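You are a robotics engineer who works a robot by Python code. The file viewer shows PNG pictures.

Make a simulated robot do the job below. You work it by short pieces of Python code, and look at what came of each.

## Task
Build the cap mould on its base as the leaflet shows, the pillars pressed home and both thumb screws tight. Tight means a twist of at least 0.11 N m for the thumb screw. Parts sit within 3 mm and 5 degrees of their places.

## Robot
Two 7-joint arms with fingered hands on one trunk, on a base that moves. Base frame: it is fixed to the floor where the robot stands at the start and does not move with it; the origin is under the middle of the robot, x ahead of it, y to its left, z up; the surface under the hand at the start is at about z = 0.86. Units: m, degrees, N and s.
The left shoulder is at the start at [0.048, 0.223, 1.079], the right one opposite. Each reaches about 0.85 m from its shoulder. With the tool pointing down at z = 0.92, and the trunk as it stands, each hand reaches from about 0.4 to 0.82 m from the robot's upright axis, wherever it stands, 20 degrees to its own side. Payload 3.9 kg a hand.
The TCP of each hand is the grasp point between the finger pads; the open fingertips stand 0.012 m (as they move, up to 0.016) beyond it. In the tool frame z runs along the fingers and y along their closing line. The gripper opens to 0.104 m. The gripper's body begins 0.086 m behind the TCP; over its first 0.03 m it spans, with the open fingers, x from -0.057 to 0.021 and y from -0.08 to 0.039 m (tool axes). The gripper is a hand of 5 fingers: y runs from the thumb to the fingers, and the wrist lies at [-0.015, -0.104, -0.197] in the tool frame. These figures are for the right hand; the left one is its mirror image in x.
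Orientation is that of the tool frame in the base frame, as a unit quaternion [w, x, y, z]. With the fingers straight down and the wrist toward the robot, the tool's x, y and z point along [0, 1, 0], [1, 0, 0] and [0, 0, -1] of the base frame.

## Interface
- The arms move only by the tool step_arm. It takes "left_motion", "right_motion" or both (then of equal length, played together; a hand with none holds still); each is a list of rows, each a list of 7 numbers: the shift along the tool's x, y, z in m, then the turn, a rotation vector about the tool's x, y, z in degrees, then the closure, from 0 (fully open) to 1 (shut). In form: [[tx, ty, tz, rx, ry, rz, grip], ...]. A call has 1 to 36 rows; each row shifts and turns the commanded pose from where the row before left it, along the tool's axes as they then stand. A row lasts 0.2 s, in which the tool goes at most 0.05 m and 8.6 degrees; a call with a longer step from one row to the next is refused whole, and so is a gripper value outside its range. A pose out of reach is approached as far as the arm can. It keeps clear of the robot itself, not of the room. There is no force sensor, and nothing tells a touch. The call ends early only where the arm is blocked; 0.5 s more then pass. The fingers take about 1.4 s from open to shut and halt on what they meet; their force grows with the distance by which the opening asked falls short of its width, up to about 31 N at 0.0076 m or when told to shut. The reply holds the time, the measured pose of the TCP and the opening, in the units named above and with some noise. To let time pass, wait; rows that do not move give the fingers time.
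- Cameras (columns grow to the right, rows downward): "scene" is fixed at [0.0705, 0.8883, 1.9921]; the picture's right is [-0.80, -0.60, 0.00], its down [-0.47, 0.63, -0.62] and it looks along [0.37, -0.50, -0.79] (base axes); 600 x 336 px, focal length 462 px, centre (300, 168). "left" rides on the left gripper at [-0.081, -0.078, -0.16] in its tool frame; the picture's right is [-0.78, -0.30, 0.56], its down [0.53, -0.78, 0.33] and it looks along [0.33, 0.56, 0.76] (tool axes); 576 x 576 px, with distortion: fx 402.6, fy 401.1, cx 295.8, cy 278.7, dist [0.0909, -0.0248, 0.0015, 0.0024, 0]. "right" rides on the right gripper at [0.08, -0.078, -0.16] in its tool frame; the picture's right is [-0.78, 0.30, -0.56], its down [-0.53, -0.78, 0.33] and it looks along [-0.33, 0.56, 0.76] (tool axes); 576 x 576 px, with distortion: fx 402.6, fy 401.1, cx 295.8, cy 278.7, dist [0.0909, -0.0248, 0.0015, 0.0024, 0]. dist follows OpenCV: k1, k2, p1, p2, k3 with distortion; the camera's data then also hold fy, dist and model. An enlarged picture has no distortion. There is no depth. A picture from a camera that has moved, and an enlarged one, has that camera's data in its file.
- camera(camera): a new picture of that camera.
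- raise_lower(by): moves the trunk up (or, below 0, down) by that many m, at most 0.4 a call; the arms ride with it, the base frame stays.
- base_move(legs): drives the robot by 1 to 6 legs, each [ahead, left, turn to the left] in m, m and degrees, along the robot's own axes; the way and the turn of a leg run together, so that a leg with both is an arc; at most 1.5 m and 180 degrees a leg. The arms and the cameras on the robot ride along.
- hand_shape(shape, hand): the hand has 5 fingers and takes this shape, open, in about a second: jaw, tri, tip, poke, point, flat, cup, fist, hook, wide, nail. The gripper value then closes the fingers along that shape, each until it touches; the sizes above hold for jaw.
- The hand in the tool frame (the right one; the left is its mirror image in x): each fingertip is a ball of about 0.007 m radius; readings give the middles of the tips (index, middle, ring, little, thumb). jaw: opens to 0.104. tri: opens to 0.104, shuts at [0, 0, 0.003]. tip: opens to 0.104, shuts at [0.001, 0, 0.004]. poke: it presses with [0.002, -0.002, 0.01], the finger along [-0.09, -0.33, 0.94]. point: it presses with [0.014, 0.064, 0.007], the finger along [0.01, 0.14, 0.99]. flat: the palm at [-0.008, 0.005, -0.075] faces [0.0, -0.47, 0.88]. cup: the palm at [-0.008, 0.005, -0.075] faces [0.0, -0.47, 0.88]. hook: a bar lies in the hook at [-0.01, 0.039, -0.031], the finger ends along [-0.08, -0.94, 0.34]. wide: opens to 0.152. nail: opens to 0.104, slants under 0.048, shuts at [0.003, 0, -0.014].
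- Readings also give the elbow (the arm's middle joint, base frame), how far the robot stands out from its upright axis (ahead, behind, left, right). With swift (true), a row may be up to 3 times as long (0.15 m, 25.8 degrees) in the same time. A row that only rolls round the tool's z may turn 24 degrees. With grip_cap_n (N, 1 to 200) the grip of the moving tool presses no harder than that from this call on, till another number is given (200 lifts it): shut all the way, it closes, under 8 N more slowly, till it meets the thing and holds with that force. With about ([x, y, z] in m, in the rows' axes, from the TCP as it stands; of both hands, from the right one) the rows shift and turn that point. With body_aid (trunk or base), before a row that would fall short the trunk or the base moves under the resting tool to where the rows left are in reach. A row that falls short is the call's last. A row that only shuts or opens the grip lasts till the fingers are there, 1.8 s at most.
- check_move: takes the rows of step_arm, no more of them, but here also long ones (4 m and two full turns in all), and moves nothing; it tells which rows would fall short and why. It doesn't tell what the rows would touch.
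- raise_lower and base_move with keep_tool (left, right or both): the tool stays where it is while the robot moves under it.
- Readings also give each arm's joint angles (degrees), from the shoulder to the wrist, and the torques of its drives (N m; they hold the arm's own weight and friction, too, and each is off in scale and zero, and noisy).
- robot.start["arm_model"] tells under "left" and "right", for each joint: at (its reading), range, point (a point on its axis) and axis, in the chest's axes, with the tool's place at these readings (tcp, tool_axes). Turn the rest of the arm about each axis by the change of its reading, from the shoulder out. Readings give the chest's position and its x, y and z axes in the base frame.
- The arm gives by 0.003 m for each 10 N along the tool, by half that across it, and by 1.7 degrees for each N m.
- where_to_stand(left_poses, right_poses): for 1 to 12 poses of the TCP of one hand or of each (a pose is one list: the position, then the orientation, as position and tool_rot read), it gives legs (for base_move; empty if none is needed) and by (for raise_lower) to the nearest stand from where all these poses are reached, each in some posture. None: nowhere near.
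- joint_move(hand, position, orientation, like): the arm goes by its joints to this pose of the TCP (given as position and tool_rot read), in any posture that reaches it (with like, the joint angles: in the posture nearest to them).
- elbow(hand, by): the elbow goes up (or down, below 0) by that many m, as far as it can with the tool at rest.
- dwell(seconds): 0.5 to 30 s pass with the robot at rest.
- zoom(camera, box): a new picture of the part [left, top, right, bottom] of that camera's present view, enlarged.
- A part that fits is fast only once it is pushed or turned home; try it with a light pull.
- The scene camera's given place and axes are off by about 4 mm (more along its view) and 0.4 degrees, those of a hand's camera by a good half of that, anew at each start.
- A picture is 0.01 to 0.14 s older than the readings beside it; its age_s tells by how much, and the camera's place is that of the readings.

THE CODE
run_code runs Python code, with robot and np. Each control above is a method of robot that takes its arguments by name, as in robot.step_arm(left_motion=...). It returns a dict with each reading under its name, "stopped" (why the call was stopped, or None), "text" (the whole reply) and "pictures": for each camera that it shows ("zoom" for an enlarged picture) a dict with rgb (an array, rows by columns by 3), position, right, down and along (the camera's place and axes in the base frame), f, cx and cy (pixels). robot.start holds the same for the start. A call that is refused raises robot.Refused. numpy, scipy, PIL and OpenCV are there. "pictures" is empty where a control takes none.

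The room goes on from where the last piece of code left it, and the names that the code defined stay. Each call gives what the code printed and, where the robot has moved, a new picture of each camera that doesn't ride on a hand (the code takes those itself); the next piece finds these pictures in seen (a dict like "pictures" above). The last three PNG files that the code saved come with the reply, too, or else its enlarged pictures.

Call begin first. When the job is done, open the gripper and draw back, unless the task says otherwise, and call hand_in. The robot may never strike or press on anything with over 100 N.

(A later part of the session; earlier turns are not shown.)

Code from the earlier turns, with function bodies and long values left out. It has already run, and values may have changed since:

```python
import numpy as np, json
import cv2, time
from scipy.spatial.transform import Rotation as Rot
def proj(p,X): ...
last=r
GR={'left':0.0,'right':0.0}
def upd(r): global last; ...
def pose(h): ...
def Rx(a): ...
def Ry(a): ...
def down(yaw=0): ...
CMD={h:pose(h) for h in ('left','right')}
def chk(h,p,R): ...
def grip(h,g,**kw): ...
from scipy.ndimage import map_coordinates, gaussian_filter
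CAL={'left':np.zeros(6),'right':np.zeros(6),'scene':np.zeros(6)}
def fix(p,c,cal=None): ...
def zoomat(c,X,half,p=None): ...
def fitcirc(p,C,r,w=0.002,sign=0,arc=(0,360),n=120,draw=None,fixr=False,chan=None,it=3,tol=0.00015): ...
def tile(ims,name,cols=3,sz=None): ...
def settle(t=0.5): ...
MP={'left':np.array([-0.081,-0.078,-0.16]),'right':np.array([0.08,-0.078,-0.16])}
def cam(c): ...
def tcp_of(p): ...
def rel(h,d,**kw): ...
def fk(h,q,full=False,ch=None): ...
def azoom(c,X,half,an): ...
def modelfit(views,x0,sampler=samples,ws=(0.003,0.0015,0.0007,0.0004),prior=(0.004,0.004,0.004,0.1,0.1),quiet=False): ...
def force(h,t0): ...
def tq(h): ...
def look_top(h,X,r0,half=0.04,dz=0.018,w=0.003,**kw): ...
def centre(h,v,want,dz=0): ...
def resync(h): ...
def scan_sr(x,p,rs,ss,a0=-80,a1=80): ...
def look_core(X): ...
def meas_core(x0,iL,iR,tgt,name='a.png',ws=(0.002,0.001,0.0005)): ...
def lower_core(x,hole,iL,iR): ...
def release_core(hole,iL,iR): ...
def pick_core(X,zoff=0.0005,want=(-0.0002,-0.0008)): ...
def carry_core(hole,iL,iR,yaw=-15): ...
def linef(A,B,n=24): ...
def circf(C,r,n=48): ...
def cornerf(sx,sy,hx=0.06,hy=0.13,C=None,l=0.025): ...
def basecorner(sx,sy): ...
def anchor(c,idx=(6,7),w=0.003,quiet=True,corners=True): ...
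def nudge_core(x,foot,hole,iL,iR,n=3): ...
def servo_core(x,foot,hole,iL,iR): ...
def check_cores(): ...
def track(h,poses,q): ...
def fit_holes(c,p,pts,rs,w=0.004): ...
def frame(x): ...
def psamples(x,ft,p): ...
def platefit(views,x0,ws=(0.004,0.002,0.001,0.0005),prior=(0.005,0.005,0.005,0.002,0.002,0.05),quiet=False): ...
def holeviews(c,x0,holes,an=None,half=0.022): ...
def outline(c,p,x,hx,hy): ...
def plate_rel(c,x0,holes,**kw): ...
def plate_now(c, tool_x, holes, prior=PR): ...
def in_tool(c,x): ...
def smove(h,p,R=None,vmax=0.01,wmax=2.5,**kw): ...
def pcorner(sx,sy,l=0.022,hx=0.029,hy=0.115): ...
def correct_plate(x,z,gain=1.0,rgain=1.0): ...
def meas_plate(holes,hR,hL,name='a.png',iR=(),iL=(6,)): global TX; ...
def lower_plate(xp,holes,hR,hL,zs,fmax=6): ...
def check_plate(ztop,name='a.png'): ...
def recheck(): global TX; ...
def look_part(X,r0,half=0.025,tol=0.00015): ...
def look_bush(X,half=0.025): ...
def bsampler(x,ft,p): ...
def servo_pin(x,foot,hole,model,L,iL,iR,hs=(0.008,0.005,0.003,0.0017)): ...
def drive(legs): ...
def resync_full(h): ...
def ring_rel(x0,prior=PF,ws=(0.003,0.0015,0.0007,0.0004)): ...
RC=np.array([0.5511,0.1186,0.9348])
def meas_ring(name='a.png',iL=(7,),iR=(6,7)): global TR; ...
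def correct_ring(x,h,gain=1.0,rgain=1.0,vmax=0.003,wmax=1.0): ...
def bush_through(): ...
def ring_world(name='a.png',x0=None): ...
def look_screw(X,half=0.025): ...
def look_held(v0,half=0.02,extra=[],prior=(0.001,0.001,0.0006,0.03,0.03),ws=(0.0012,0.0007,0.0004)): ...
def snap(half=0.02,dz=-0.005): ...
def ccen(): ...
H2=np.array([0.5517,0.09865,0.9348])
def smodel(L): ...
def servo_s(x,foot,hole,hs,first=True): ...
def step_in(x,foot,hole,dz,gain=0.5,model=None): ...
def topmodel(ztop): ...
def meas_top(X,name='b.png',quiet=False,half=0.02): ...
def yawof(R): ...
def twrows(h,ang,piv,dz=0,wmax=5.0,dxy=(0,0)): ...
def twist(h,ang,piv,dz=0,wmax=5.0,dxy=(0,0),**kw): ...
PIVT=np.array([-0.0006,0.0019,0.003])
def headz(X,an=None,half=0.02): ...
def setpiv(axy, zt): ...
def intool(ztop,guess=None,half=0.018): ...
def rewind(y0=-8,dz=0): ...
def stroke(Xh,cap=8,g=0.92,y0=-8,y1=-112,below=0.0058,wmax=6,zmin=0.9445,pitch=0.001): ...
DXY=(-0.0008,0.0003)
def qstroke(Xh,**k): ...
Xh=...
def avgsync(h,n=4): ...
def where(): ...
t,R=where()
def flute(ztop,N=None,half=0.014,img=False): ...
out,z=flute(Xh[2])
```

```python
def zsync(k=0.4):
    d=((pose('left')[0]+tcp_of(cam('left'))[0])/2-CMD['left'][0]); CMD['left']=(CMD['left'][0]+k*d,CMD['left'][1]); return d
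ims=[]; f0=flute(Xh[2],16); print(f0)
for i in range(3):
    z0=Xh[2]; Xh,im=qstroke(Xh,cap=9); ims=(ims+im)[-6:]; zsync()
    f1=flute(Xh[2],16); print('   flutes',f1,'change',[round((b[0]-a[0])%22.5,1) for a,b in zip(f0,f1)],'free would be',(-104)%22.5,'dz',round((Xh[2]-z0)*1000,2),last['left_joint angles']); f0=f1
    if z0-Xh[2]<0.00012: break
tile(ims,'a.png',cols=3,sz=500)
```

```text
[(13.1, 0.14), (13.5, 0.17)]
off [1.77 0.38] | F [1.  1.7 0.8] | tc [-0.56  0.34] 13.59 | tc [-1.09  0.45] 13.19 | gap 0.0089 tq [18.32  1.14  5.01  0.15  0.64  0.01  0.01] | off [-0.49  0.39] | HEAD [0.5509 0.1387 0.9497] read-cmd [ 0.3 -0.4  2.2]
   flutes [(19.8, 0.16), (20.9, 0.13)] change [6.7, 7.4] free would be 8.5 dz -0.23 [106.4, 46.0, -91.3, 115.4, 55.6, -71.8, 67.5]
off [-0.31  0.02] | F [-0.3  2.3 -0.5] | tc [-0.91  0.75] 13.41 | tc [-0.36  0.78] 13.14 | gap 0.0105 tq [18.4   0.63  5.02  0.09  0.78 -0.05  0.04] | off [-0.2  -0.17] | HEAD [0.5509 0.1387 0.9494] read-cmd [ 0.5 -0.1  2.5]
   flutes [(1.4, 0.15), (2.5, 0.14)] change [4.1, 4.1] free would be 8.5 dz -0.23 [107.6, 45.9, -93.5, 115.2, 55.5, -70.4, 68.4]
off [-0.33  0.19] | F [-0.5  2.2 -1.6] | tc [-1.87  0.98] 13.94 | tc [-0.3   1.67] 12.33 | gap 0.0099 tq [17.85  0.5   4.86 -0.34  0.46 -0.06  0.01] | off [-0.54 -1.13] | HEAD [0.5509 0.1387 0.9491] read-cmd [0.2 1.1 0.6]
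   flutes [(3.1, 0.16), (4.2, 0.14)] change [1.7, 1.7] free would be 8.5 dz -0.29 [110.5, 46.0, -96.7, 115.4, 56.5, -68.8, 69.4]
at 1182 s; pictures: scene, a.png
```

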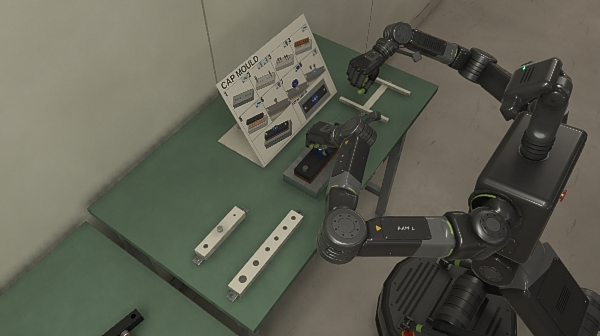

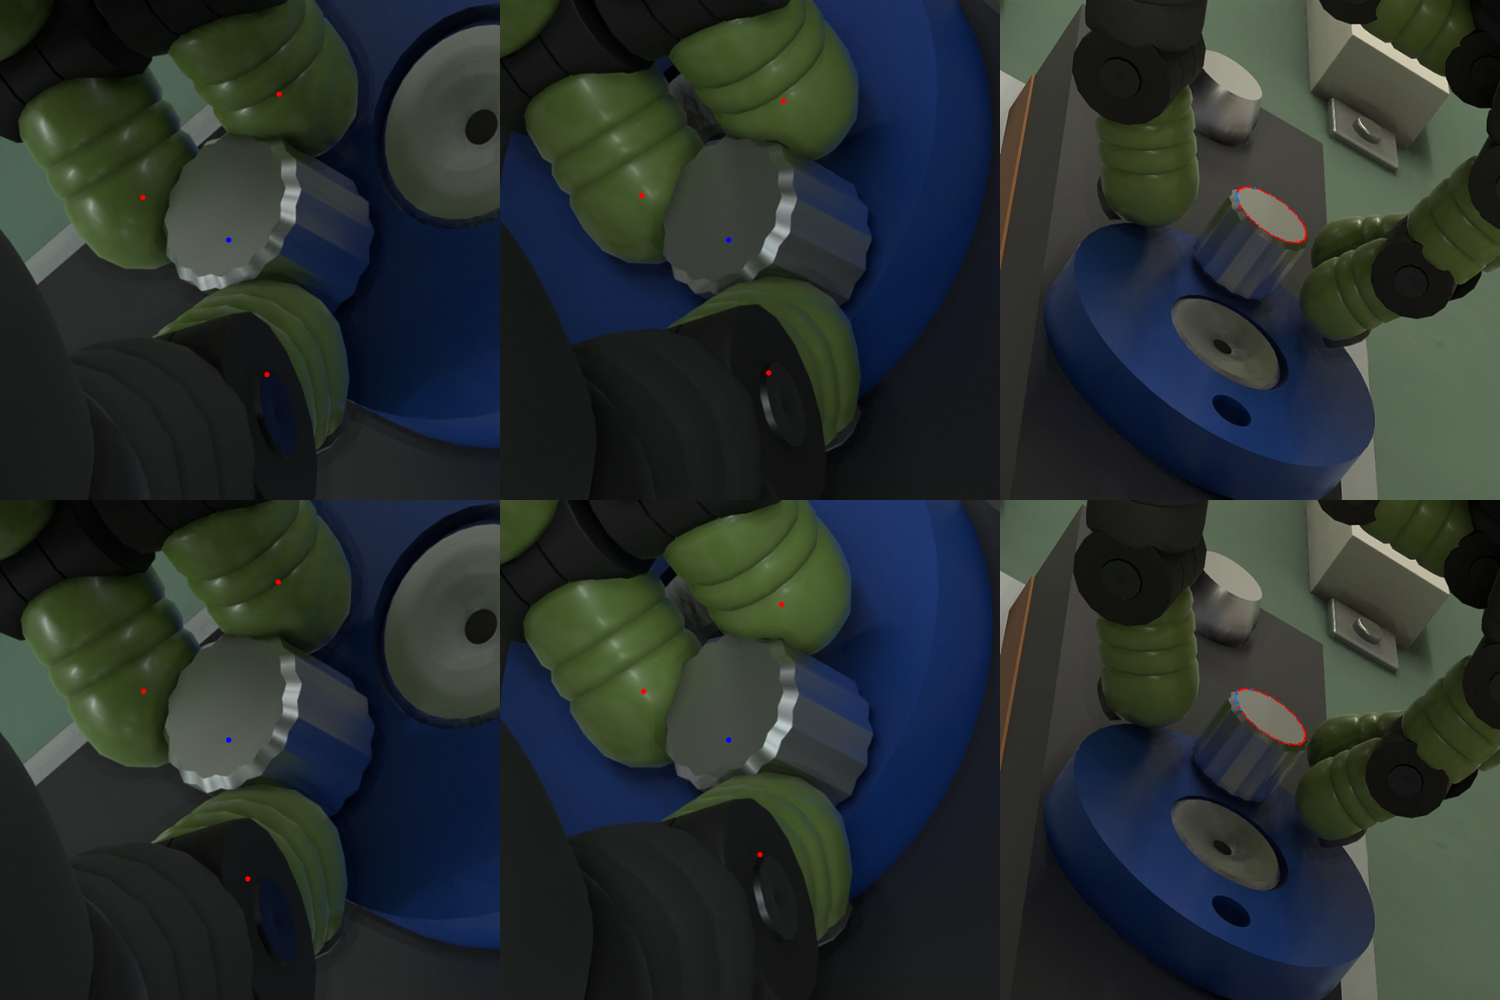

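```python
def substroke(Xh,cap,g=0.93,y1=-112,da=-10,zt=0.9445,stopslip=3,rew=True):
    piv=CMD['left'][0]+CMD['left'][1]@PIVT
    off,ima=intool(Xh[2])
    if np.linalg.norm(off)>0.0007 or abs(zt-piv[2])>0.0006:
        o=off*0.7; o*=min(1,0.0015/np.linalg.norm(o)); rel('left',np.r_[o,zt-piv[2]],step=0.001,quiet=True); settle()
    f0=flute(Xh[2],16); fs=np.mean([f0[0][0]]); tot=0; ns=0
    def dph(a,b,exp):
        d=[(bb[0]-aa[0]-exp+11.25)%22.5-11.25+exp for aa,bb in zip(a,b)]; w=[min(aa[1],bb[1])+1e-3 for aa,bb in zip(a,b)]; return float(np.average(d,weights=w)),d
    t0=tq('left'); grip('left',g,grip_cap_n=cap); settle(); print(' F',force('left',t0).round(1)); ccen()
    f1,im0=flute(Xh[2],16,img=True); d,_=dph(f0,f1,0); tot+=d; print('closing turned',round(d,1)); f0=f1; ims=[im0]
    while yawof(CMD['left'][1])+da>=y1-0.5:
        piv=CMD['left'][0]+CMD['left'][1]@PIVT
        twist('left',da,piv,wmax=3,dxy=np.array(DXY)*abs(da)/104); settle()
        f1,im=flute(Xh[2],16,img=True); d,dd=dph(f0,f1,da/2); tot+=d; f0=f1; ims.append(im)
        T=np.array(last['left_fingertips'])[[0,1,4]]*1000
        print('yaw %.0f turned %.1f (%s) total %.1f'%(yawof(CMD['left'][1]),d,np.round(dd,1),tot),'tips',T.round(1).tolist(),'tq567',tq('left')[4:])
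        ns=ns+1 if abs(d)<0.2*abs(da) else 0
        if ns>=stopslip: break
    tg=tq('left'); grip('left',0.80); settle(); f1,im=flute(Xh[2],16,img=True); d,_=dph(f0,f1,0); tot+=d; print('opening turned',round(d,1),'total',round(tot,1),'dtq',(tg-tq('left')).round(2)); ims.append(im)
    if rew:
        piv=CMD['left'][0]+CMD['left'][1]@PIVT; a=-8-yawof(CMD['left'][1])
        twist('left',a,piv,wmax=7,dxy=-np.array(DXY)*abs(a)/104); settle(); zsync()
        Xh,im=headz(Xh); print('HEAD',Xh,'flutes',flute(Xh[2],16)); ims.append(im)
    return Xh,ims
r=upd(robot.elbow(hand='left',by=-0.06)); print(r['text'][:200]); print(last['left_joint angles'],last['left_elbow'],pose('left')[0]-CMD['left'][0])
settle(); zsync(0.7); t,R=where(); print(t-CMD['left'][0])
Xh,ims=substroke(Xh,12)
tile([ims[0],ims[len(ims)//2],ims[-3],ims[-1]],'a.png',sz=450)
```

```text
clock: 1183.5
left_position: [0.5491, 0.1404, 0.9482]
left_tool_rot: [0.056, 0.753, 0.654, 0.057]
left_finger_gap: 0.0229
left_shape: tri
left_fingertips: [[-0.0091, 0.0166, 0.0046], [0.0087, 0.0168, 
[97.1, 45.7, -79.8, 115.5, 52.8, -77.4, 63.1] [0.2953, 0.4461, 1.0814] [-0.      0.001   0.0006]
[-0.      0.0002 -0.0001]
axis - grip centre, world mm [ 0.2  -0.33]
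grip 0.93 gap 0.0091 [[-0.0097, 0.0121, 0.004], [0.0088, 0.007, 0.0028], [0.0246, -0.0063, -0.0633], [0.036, -0.0076, -0.0687], [0.002, -0.012, 0.0022]]
 F [1.  1.7 0.6]
tips circle [-1.95  0.97] 13.56
closing turned -0.1
yaw -18 turned 1.3 ([2.4 0.3]) total 1.2 tips [[-9.7, 12.1, 4.0], [8.2, 8.7, 4.3], [0.0, -13.6, 2.9]] tq567 [-0.27  0.73  0.11]
yaw -28 turned -5.9 ([-6.3 -5.5]) total -4.8 tips [[-8.5, 10.7, 4.6], [9.5, 8.9, 3.5], [-1.0, -12.4, 2.1]] tq567 [-0.22  0.59  0.  ]
yaw -38 turned -9.1 ([-9.4 -8.9]) total -13.9 tips [[-8.1, 11.4, 4.0], [9.7, 8.8, 4.0], [1.2, -11.3, 2.3]] tq567 [-0.13  0.54 -0.05]
yaw -48 turned -7.4 ([-8.2 -5.6]) total -21.3 tips [[-8.1, 11.4, 4.0], [8.7, 7.8, 3.6], [0.9, -12.6, 2.0]] tq567 [ 0.07  0.34 -0.05]
yaw -58 turned -12.7 ([-12.  -14.2]) total -34.0 tips [[-8.1, 11.4, 4.0], [9.0, 9.0, 4.6], [0.9, -12.6, 2.0]] tq567 [0.24 0.45 0.03]
yaw -68 turned -7.7 ([-7.6 -7.9]) total -41.7 tips [[-8.7, 10.8, 4.7], [8.4, 9.1, 2.9], [-0.2, -11.1, 2.0]] tq567 [0.64 0.04 0.06]
yaw -78 turned -8.8 ([-8.2 -9.8]) total -50.6 tips [[-8.7, 10.8, 4.7], [8.9, 7.4, 4.3], [-1.1, -12.0, 1.8]] tq567 [ 0.6  -0.06  0.07]
yaw -88 turned -9.2 ([-9.8 -6.2]) total -59.7 tips [[-8.8, 10.1, 4.3], [8.9, 7.4, 4.3], [1.1, -12.1, 1.8]] tq567 [ 1.   -0.23  0.1 ]
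yaw -98 turned -12.2 ([-11.9 -13.4]) total -71.9 tips [[-8.8, 10.1, 4.3], [8.9, 7.4, 4.3], [1.1, -12.1, 1.8]] tq567 [ 1.01 -0.37  0.07]
yaw -108 turned -9.5 ([-9.3 -9.7]) total -81.4 tips [[-8.8, 10.1, 4.3], [8.2, 7.8, 3.4], [1.1, -12.1, 1.8]] tq567 [ 1.   -0.41  0.1 ]
grip 0.8 gap 0.0204 [[-0.0098, 0.0169, 0.0045], [0.0094, 0.0167, 0.0039], [0.0249, -0.0071, -0.0598], [0.0366, -0.0078, -0.0661], [0.0006, -0.0176, 0.0027]]
opening turned -1.5 total -82.8 dtq [ 0.57  1.01  0.06  0.52  0.23 -0.79  0.1 ]
HEAD [0.5509 0.1387 0.949 ] flutes [(11.9, 0.17), (12.6, 0.11)]
at 1212 s; pictures: scene, a.png
```

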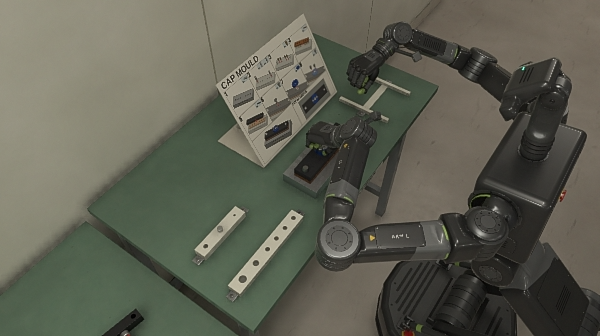

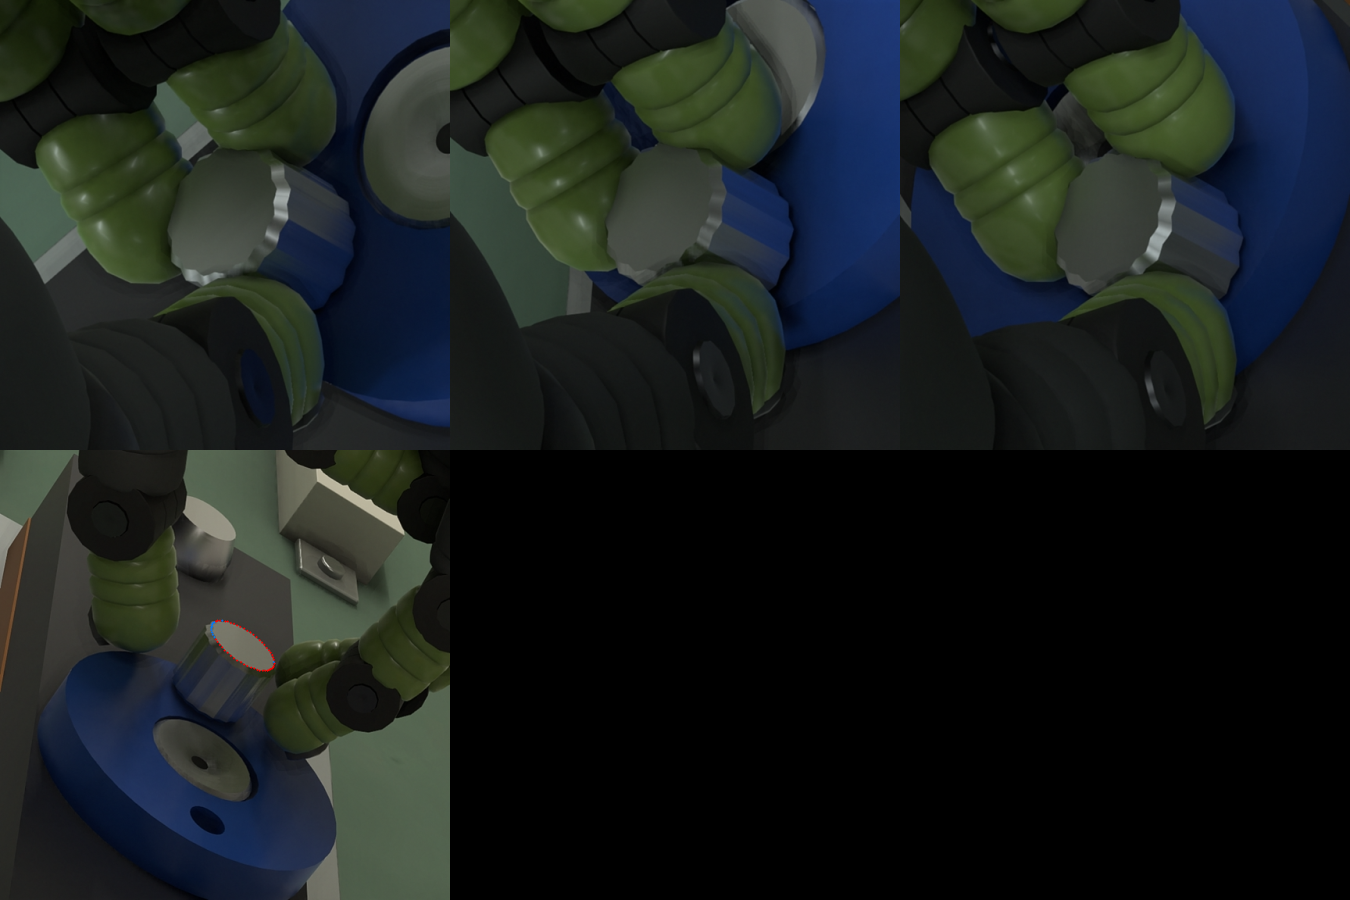

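```python
Xh,ims=substroke(Xh,12)
tile([ims[0],ims[len(ims)//2],ims[-3],ims[-1]],'a.png',cols=4,sz=450)
```

```text
axis - grip centre, world mm [ 0.49 -0.91]
grip 0.93 gap 0.012 [[-0.0079, 0.0112, 0.0043], [0.0093, 0.0102, 0.0021], [0.0248, -0.0068, -0.0625], [0.0362, -0.0077, -0.0687], [0.0031, -0.012, 0.0022]]
 F [ 0.9 -0.2 -1.6]
tips circle [0.12 0.8 ] 13.14
closing turned 0.4
yaw -18 turned -8.2 ([ -3.8 -15.1]) total -7.8 tips [[-9.0, 11.5, 4.1], [9.7, 9.4, 1.7], [2.6, -11.0, 1.9]] tq567 [-0.48  0.73 -0.01]
yaw -28 turned -6.4 ([-11.    0.9]) total -14.2 tips [[-9.0, 11.5, 4.1], [8.8, 9.9, 2.9], [2.0, -12.4, 2.5]] tq567 [-0.55  0.84 -0.02]
yaw -38 turned -8.7 ([-8.6 -8.9]) total -22.9 tips [[-9.0, 11.5, 4.1], [8.8, 9.9, 2.9], [1.4, -12.4, 1.8]] tq567 [-0.34  0.79  0.  ]
yaw -48 turned -8.3 ([-9.5 -5.1]) total -31.2 tips [[-9.0, 11.5, 4.1], [8.8, 9.9, 2.9], [1.6, -10.7, 2.0]] tq567 [0.05 0.67 0.  ]
yaw -58 turned -11.2 ([-10.1 -14.3]) total -42.4 tips [[-9.0, 11.5, 4.1], [7.7, 10.6, 3.4], [1.4, -12.9, 3.2]] tq567 [0.05 0.67 0.  ]
yaw -68 turned -8.6 ([-9.3 -6.6]) total -51.0 tips [[-9.0, 11.5, 4.1], [9.5, 10.5, 3.3], [2.2, -12.5, 3.1]] tq567 [0.45 0.43 0.02]
yaw -78 turned -12.0 ([-11.9 -12.4]) total -63.1 tips [[-8.8, 10.3, 3.6], [8.4, 10.5, 3.0], [2.2, -12.4, 1.9]] tq567 [0.58 0.05 0.  ]
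yaw -88 turned -10.9 ([-10.2 -12.4]) total -73.9 tips [[-9.4, 9.8, 3.7], [8.4, 10.1, 3.1], [2.2, -12.4, 1.9]] tq567 [0.78 0.2  0.07]
yaw -98 turned -6.7 ([-7.1 -6. ]) total -80.6 tips [[-9.1, 10.9, 5.0], [8.4, 10.1, 3.1], [2.2, -11.8, 3.3]] tq567 [0.63 0.04 0.  ]
yaw -108 turned -7.9 ([-7.4 -9.1]) total -88.5 tips [[-9.1, 10.9, 5.0], [8.4, 10.1, 3.1], [2.1, -11.3, 1.2]] tq567 [ 0.61  0.37 -0.02]
grip 0.8 gap 0.0199 [[-0.0102, 0.0172, 0.0035], [0.0089, 0.0172, 0.0042], [0.0255, -0.0064, -0.0576], [0.0372, -0.008, -0.0647], [0.0003, -0.018, 0.0021]]
opening turned -2.8 total -91.3 dtq [ 1.06  2.11  0.44 -0.26 -0.25  0.07  0.02]
HEAD [0.5509 0.1387 0.9487] flutes [(9.3, 0.15), (10.2, 0.14)]
at 1242 s; pictures: scene, a.png
```

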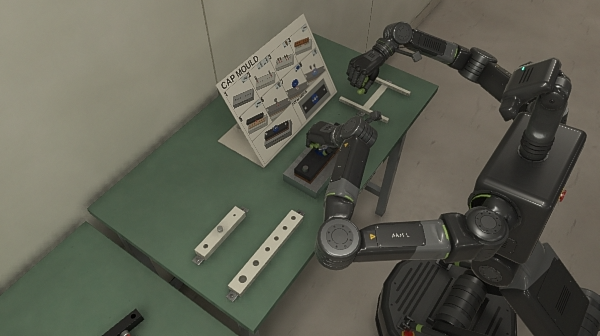

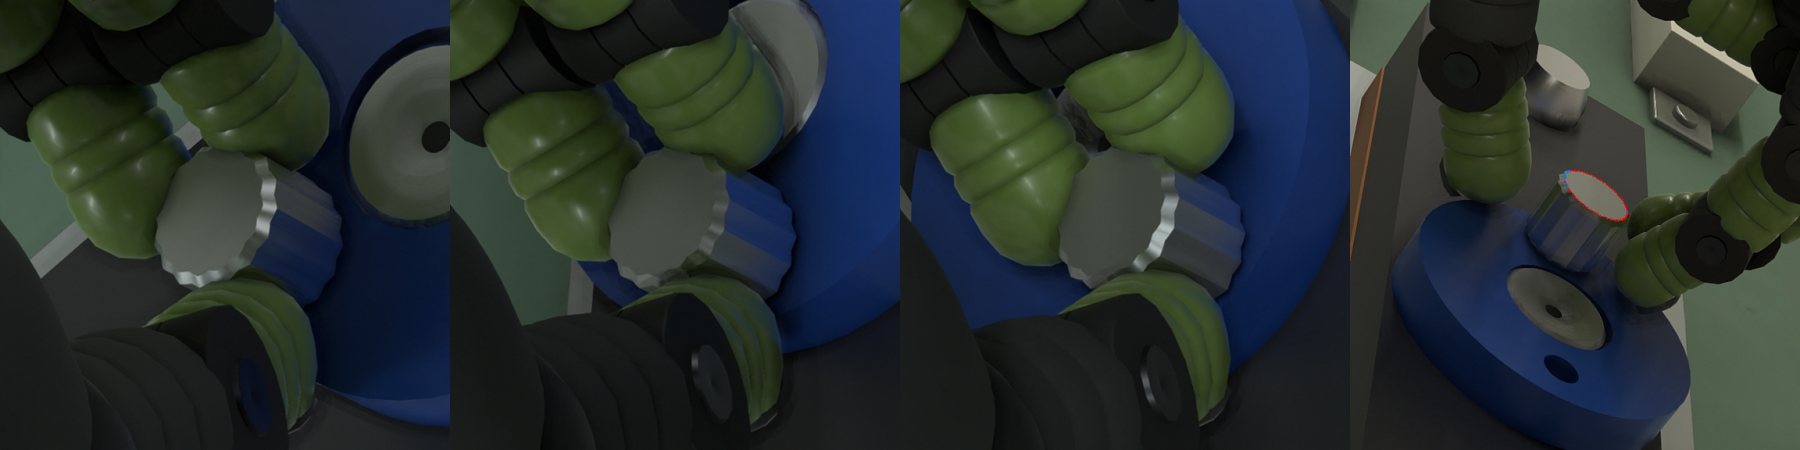

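```python
Xh,ims=substroke(Xh,12)
tile([ims[0],ims[len(ims)//2],ims[-3],ims[-1]],'a.png',cols=4,sz=450)
```

```text
axis - grip centre, world mm [0.32 0.22]
grip 0.93 gap 0.0106 [[-0.0094, 0.0103, 0.0035], [0.0079, 0.0093, 0.0022], [0.0244, -0.0073, -0.0601], [0.036, -0.0065, -0.0662], [0.004, -0.0119, 0.0023]]
 F [-0.1  0.6 -1.3]
tips circle [-1.12  0.21] 13.05
closing turned -3.0
yaw -18 turned -4.0 ([-3.1 -6.3]) total -7.0 tips [[-8.0, 11.1, 4.7], [8.2, 9.0, 1.6], [1.0, -12.5, 3.5]] tq567 [-0.62  0.65  0.02]
yaw -28 turned -11.8 ([-11.1 -14.5]) total -18.8 tips [[-8.7, 10.4, 4.0], [9.1, 10.0, 2.8], [1.5, -11.8, 3.5]] tq567 [-0.45  0.48 -0.05]
yaw -38 turned -12.1 ([-11.2 -14.4]) total -30.9 tips [[-8.7, 10.0, 3.9], [9.1, 9.5, 3.8], [1.7, -11.9, 3.5]] tq567 [-0.17  0.51 -0.05]
yaw -48 turned -7.5 ([-7.8 -7.2]) total -38.4 tips [[-8.9, 10.9, 4.4], [8.9, 9.9, 3.0], [0.5, -12.7, 3.8]] tq567 [-0.04  0.38 -0.03]
yaw -58 turned -6.5 ([-7.3 -2.4]) total -44.9 tips [[-9.2, 11.4, 5.2], [9.4, 10.0, 3.8], [2.6, -13.3, 3.2]] tq567 [ 0.18  0.53 -0.05]
yaw -68 turned -8.1 ([ -7.3 -12.5]) total -53.1 tips [[-9.2, 11.3, 3.6], [9.4, 10.2, 2.5], [1.2, -13.1, 3.0]] tq567 [ 0.19  0.46 -0.08]
yaw -78 turned -3.8 ([-4.3 -3.2]) total -56.8 tips [[-8.8, 10.8, 3.3], [9.4, 10.2, 2.5], [0.8, -13.5, 2.3]] tq567 [ 0.26  0.43 -0.05]
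yaw -88 turned 1.1 ([1.3 0.8]) total -55.8 tips [[-8.8, 10.8, 3.3], [9.0, 10.2, 4.9], [1.9, -12.7, 3.2]] tq567 [ 0.35  0.42 -0.05]
yaw -98 turned -3.4 ([-3.3 -3.5]) total -59.2 tips [[-8.8, 10.8, 3.3], [9.5, 9.6, 3.0], [1.4, -12.2, 1.8]] tq567 [ 0.59 -0.02  0.04]
yaw -108 turned -7.6 ([-7.4 -7.9]) total -66.8 tips [[-9.2, 10.1, 3.9], [9.2, 10.0, 4.2], [1.4, -12.2, 1.8]] tq567 [ 0.56 -0.35  0.05]
grip 0.8 gap 0.0226 [[-0.0075, 0.0189, 0.004], [0.0081, 0.0178, 0.0044], [0.0249, -0.0065, -0.056], [0.0377, -0.0082, -0.0615], [0.0007, -0.0181, 0.0036]]
opening turned 0.3 total -66.5 dtq [-0.66  1.33 -0.43 -0.17 -0.22 -0.7   0.07]
HEAD [0.5509 0.1387 0.9486] flutes [(17.1, 0.17), (19.1, 0.11)]
at 1271 s; pictures: scene, a.png
```

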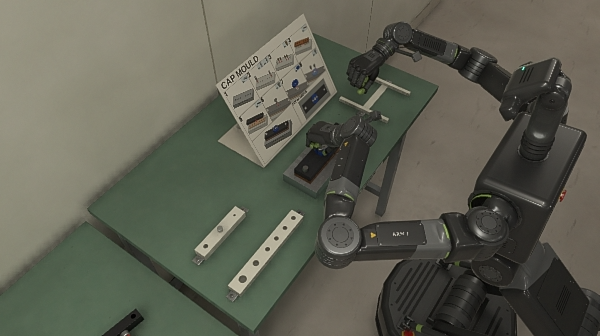

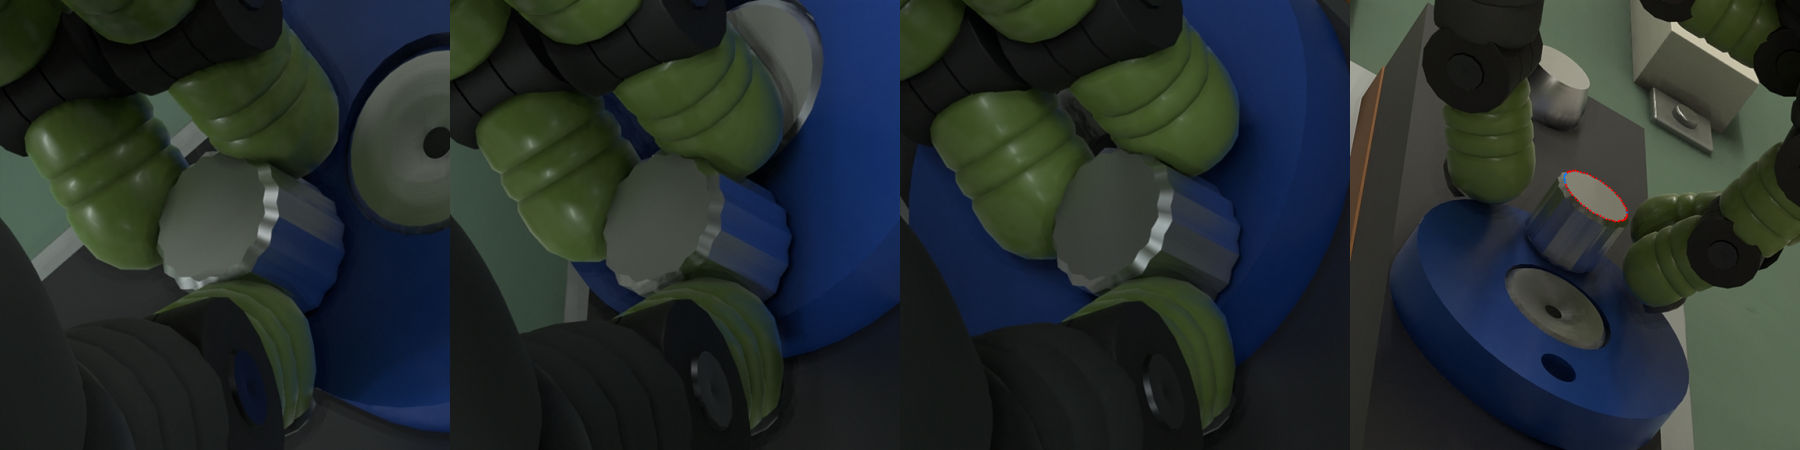

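```python
Xh,ims=substroke(Xh,20,g=1.0,stopslip=4)
tile([ims[0],ims[len(ims)//2],ims[-3],ims[-1]],'a.png',cols=4,sz=450)
```

```text
axis - grip centre, world mm [0.14 0.18]
grip 1.0 gap 0.0069 [[-0.0084, 0.0109, 0.0047], [0.0087, 0.006, 0.0029], [0.0239, -0.0087, -0.0633], [0.0363, -0.0071, -0.0683], [0.0021, -0.0106, 0.0011]]
 F [1.7 4.5 0.5]
tips circle [-3.05  0.73] 12.45
closing turned 1.2
yaw -18 turned -1.4 ([-0.7 -2.1]) total -0.2 tips [[-7.7, 13.5, 4.3], [8.8, 1.7, 1.2], [0.2, -9.7, 2.7]] tq567 [0.03 1.31 0.08]
yaw -28 turned -4.1 ([-3.9 -4.3]) total -4.3 tips [[-9.8, 12.0, 4.3], [8.8, 1.7, 1.2], [0.2, -9.9, 1.0]] tq567 [0.16 1.21 0.08]
yaw -38 turned -13.0 ([-12.7 -13.5]) total -17.3 tips [[-10.1, 11.0, 3.8], [8.4, 1.6, 2.2], [0.2, -9.9, 1.0]] tq567 [0.33 1.41 0.04]
yaw -48 turned -10.9 ([-11.7 -10. ]) total -28.2 tips [[-10.1, 11.0, 3.8], [8.4, 1.6, 2.2], [0.3, -9.9, 2.2]] tq567 [0.81 0.67 0.03]
yaw -58 turned -8.4 ([-8.6 -8.2]) total -36.6 tips [[-10.1, 11.0, 3.8], [8.4, 1.6, 2.2], [-0.3, -10.1, 1.4]] tq567 [1.07 0.61 0.07]
yaw -68 turned -1.8 ([-2.1 -1.2]) total -38.3 tips [[-10.1, 11.0, 3.8], [8.4, 1.6, 2.2], [-0.3, -10.1, 1.4]] tq567 [1.24 0.31 0.01]
yaw -78 turned -3.6 ([-2.1 -5.3]) total -41.9 tips [[-11.1, 11.2, 4.6], [8.5, 1.8, 4.0], [-0.2, -9.3, 2.4]] tq567 [ 1.46 -0.4   0.12]
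yaw -88 turned -0.8 ([-16.1   4.8]) total -42.7 tips [[-11.1, 11.2, 4.6], [8.1, 0.0, 3.7], [-0.9, -10.0, 2.1]] tq567 [ 1.38 -0.53  0.07]
yaw -98 turned -12.7 ([-13.9 -12.2]) total -55.4 tips [[-10.5, 10.7, 4.8], [9.1, -0.5, 2.0], [-0.6, -8.9, 1.9]] tq567 [ 1.64 -0.51  0.09]
yaw -108 turned -7.4 ([-8.7 -6.3]) total -62.7 tips [[-10.5, 10.7, 4.8], [9.1, -0.5, 2.0], [-0.6, -10.1, 2.1]] tq567 [ 1.31 -0.93  0.08]
grip 0.8 gap 0.02 [[-0.009, 0.0176, 0.0039], [0.009, 0.0198, 0.0036], [0.0246, -0.0075, -0.0583], [0.0358, -0.008, -0.0636], [-0.0005, -0.0183, 0.0028]]
opening turned 1.9 total -60.8 dtq [-1.28  0.59 -0.45  1.19  0.52 -1.25  0.1 ]
HEAD [0.5502 0.1387 0.9485] flutes [(7.5, 0.17), (9.0, 0.1)]
at 1299 s; pictures: scene, a.png
```

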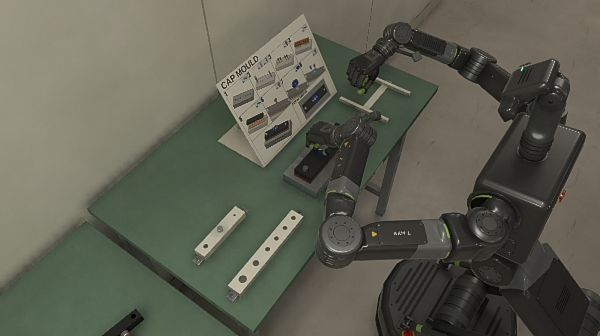

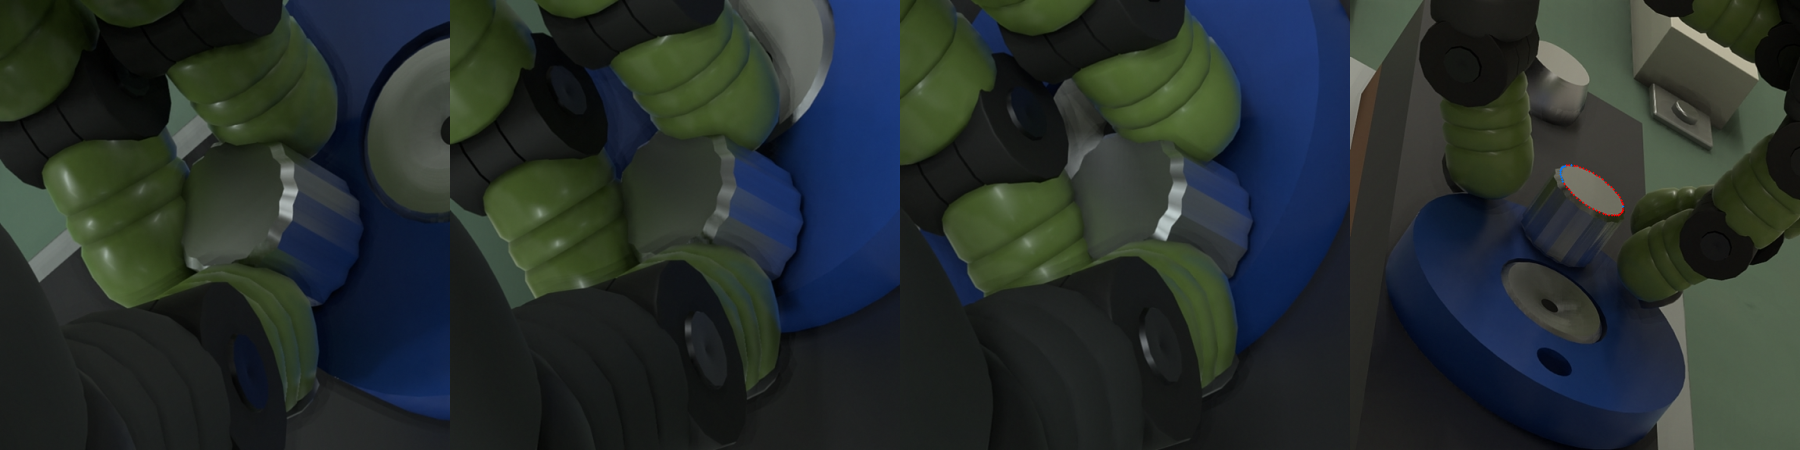

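```python
aR=anchor('right',[6,7],quiet=False)
z=azoom('right',np.array([0.551,0.1187,0.9348]),0.035,aR)
print('H2',fitcirc(z,H2,0.0035,0.0012,tol=0.0002))
xx,ims=meas_top(Xh)
def wrench(dt,q):
    P,R=fk('left',q)[:2]; J=np.zeros((7,6)); c=R@PIVT
    for i in range(7):
        d=np.array(q,float); d[i]+=0.01; P2,R2=fk('left',d)[:2]
        J[i,:3]=(P2+R2@PIVT-P-c)/np.radians(0.01); J[i,3:]=Rot.from_matrix(R2@R.T).as_rotvec()/np.radians(0.01)
    sg=np.array([0.5,0.5,0.3,0.3,0.12,0.15,0.04]); A=np.r_[J/sg[:,None],np.diag([0.05,0.05,0.05,1/0.04,1/0.04,0.5])]; b=np.r_[-dt/sg,np.zeros(6)]
    W=np.linalg.lstsq(A,b,rcond=None)[0]; C=np.linalg.inv(A.T@A)
    return W,np.sqrt(np.diag(C))
print(wrench(np.zeros(7),np.array(last['left_joint angles'])))
```

```text
anchor right [6, 7] 6 lines [0.12 0.47 1.27] [ 0.03 -0.05  0.09] res 1.7
H2 (array([0.5521, 0.0977, 0.9348]), np.float64(0.003556603256714822), np.float64(1.0))
fit [0.5503 0.1383 0.9487] tilt deg [0.68 0.44] inl [0.56, 0.97]
(array([0., 0., 0., 0., 0., 0.]), array([0.8582, 0.5771, 0.7241, 0.0396, 0.0396, 0.0655]))
at 1299 s; pictures: b.png
```

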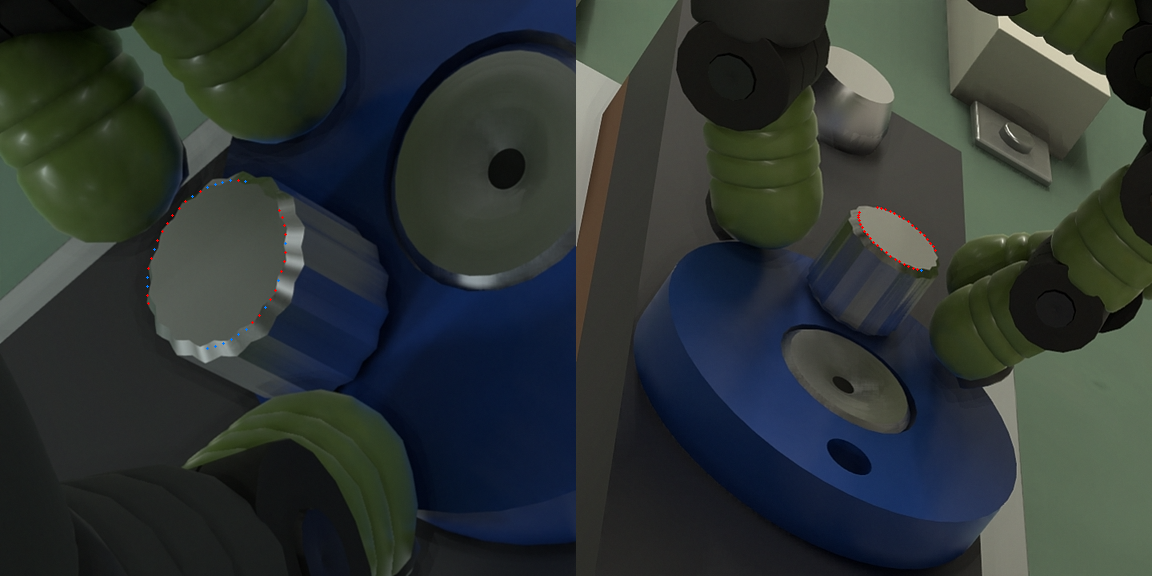

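```python
smove('left',CMD['left'][0]+[0,0,0.02],vmax=0.004)
smove('left',np.array([0.565,0.165,0.99]),down(-15),vmax=0.01); settle()
x=ring_world('a.png'); xp=check_plate(0.9248,'b.png')
```

```text
ring off [-0.36 -1.77  0.4 ] tilt [-0.28  0.06] yaw err 0.14 holes off [-0.41 -1.78] [-0.31 -1.75]
anchor left [6] 0 lines [-0.48  0.19 -0.07] [-0.01 -0.01  0.01] res 0.0
anchor right [6, 7] 6 lines [0.08 0.41 1.15] [ 0.02 -0.03  0.08] res 1.5
fit [0.5507 0.118  0.9251] tilt deg [-0.05 -0.01  1.81] inl [0.25, 0.5, 0.5, 1.0, 1.0, 0.81, 1.0]
off mm [-0.58 -0.45  0.27]
at 1303 s; pictures: scene, a.png, b.png
```

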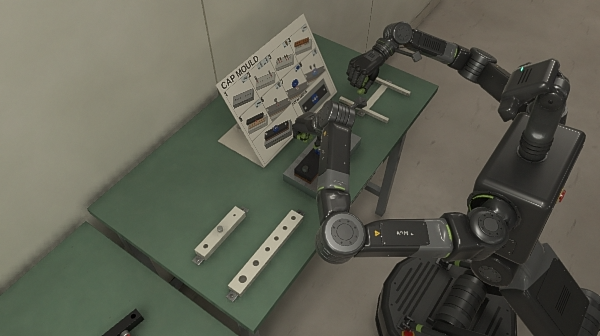

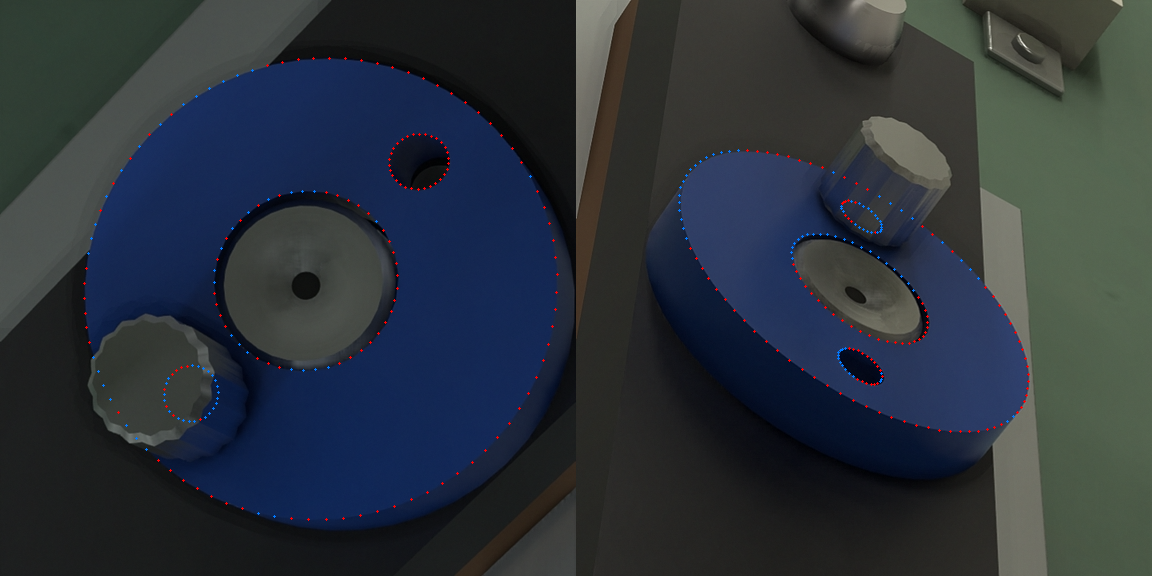

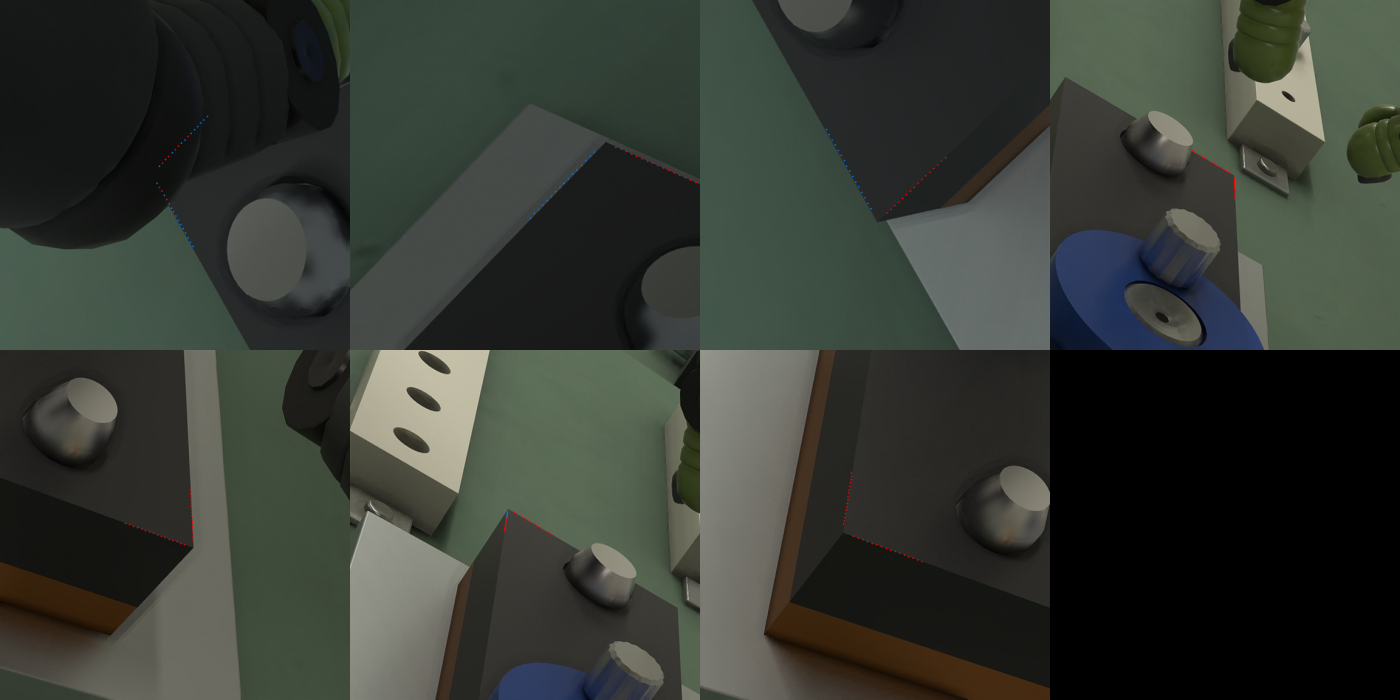

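```python
Rv=down(-15)@Rx(22)@Ry(-10)
print(Rv@np.array([0.33,0.56,0.76]))
Rv2=down(-15)@Rx(22)@Ry(-15); print(Rv2@np.array([0.33,0.56,0.76]))
cpos=np.array([0.5515,0.0985,1.13]); pv=cpos-Rv2@MP['left']; print(pv); print(chk('left',pv,Rv2))
for nm,pt in (('tips',[0,0.03,0.012]),('thumb',[0,-0.03,0.012]),('wrist',[0.015,-0.104,-0.197]),('back',[0,0.074,-0.06])): print(nm,pv+Rv2@pt)
```

```text
[ 0.2599  0.1302 -0.9569]
[ 0.2366  0.063  -0.9696]
[0.5674 0.1324 0.938 ]
every row is in reach
left fingertips at the last pose, as now bent (base frame): [[0.58, 0.119, 0.932], [0.583, 0.136, 0.928], [0.587, 0.167, 0.986], [0.591, 0.178, 0.99], [0.549, 0.136, 0.944]]
tips [0.5893 0.1233 0.9161]
thumb [0.5355 0.1377 0.9385]
wrist [0.5586 0.2025 1.1498]
back [0.6586 0.124  0.9641]
at 1303 s; pictures: scene
```

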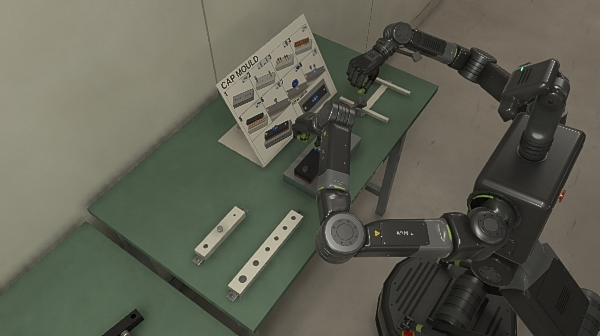

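```python
Rv2=down(-15)@Rx(14)@Ry(-8); cpos=np.array([0.5515,0.0985,1.175]); pv=cpos-Rv2@MP['left']; print(pv,Rv2@np.array([0.33,0.56,0.76]))
smove('left',pv,Rv2,vmax=0.01,wmax=3); settle()
p=cam('left'); print(p['position'])
z=zoomat('left',H2,0.012,p); z2=zoomat('left',RC,0.04,p)
g=(255*(np.array(z['rgb'])/255.)**0.55).astype(np.uint8)
tile([g,z2['rgb']],'a.png',sz=800); print(z['f'])
```

```text
[0.5999 0.1455 0.9915] [ 0.3955  0.1229 -0.9103]
[0.5497 0.0976 1.1767]
2444.5
at 1305 s; pictures: scene, a.png
```

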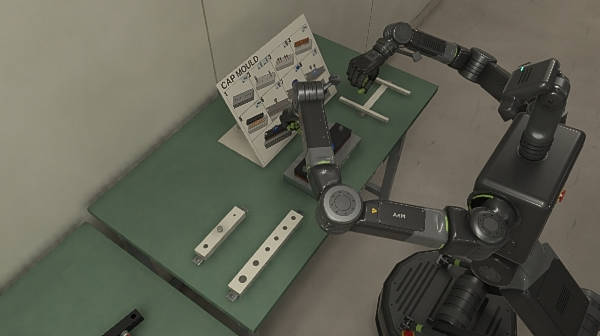

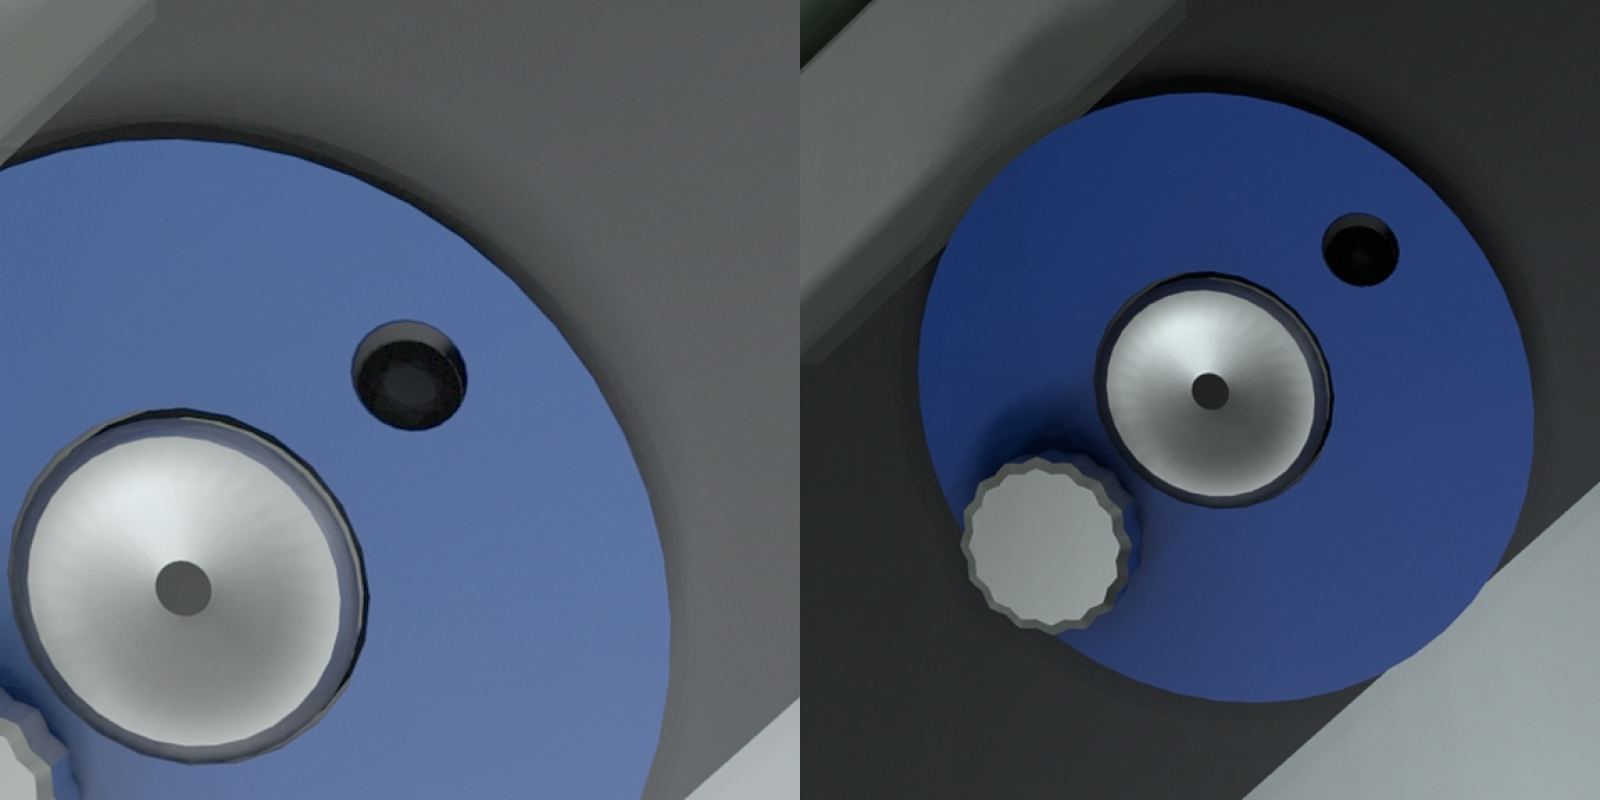

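```python
def goto_screw(axy,ztop,yaw,zt=0.9445,tilt=-9):
    R=down(yaw)@Rx(tilt); p,_=CMD['left']
    smove('left',np.r_[axy,max(0.985,ztop+0.03)]-R@PIVT,R,vmax=0.012,wmax=4)
    smove('left',np.r_[axy,ztop+0.013]-R@PIVT,R,vmax=0.005); settle(); zsync(0.5)
    off,im=intool(ztop); rel('left',np.r_[off*0.8,ztop+0.003-(CMD['left'][0]+R@PIVT)[2]],step=0.002,quiet=True); settle(); zsync(0.4)
    off,im2=intool(ztop); t0=tq('left'); rel('left',np.r_[off*0.6,zt-(CMD['left'][0]+R@PIVT)[2]],step=0.002,quiet=True); settle(); print('F',force('left',t0).round(1),'sync',zsync(0.3))
    off,im3=intool(ztop); return [im,im2,im3]
ims=goto_screw(np.array([0.5497,0.1377]),0.9486,-110); tile(ims,'a.png',sz=500); print(last['left_joint angles'],flute(0.9486,16))
```

```text
axis - grip centre, world mm [-0.17  0.48]
axis - grip centre, world mm [-0.07  0.23]
F [ 0.3 -0.   0.3] sync [0.0004 0.0007 0.001 ]
axis - grip centre, world mm [-0.28 -0.15]
[90.4, 31.7, -64.1, 63.3, 119.5, -95.3, -73.0] [(8.0, 0.15), (8.3, 0.16)]
at 1320 s; pictures: scene, a.png
```

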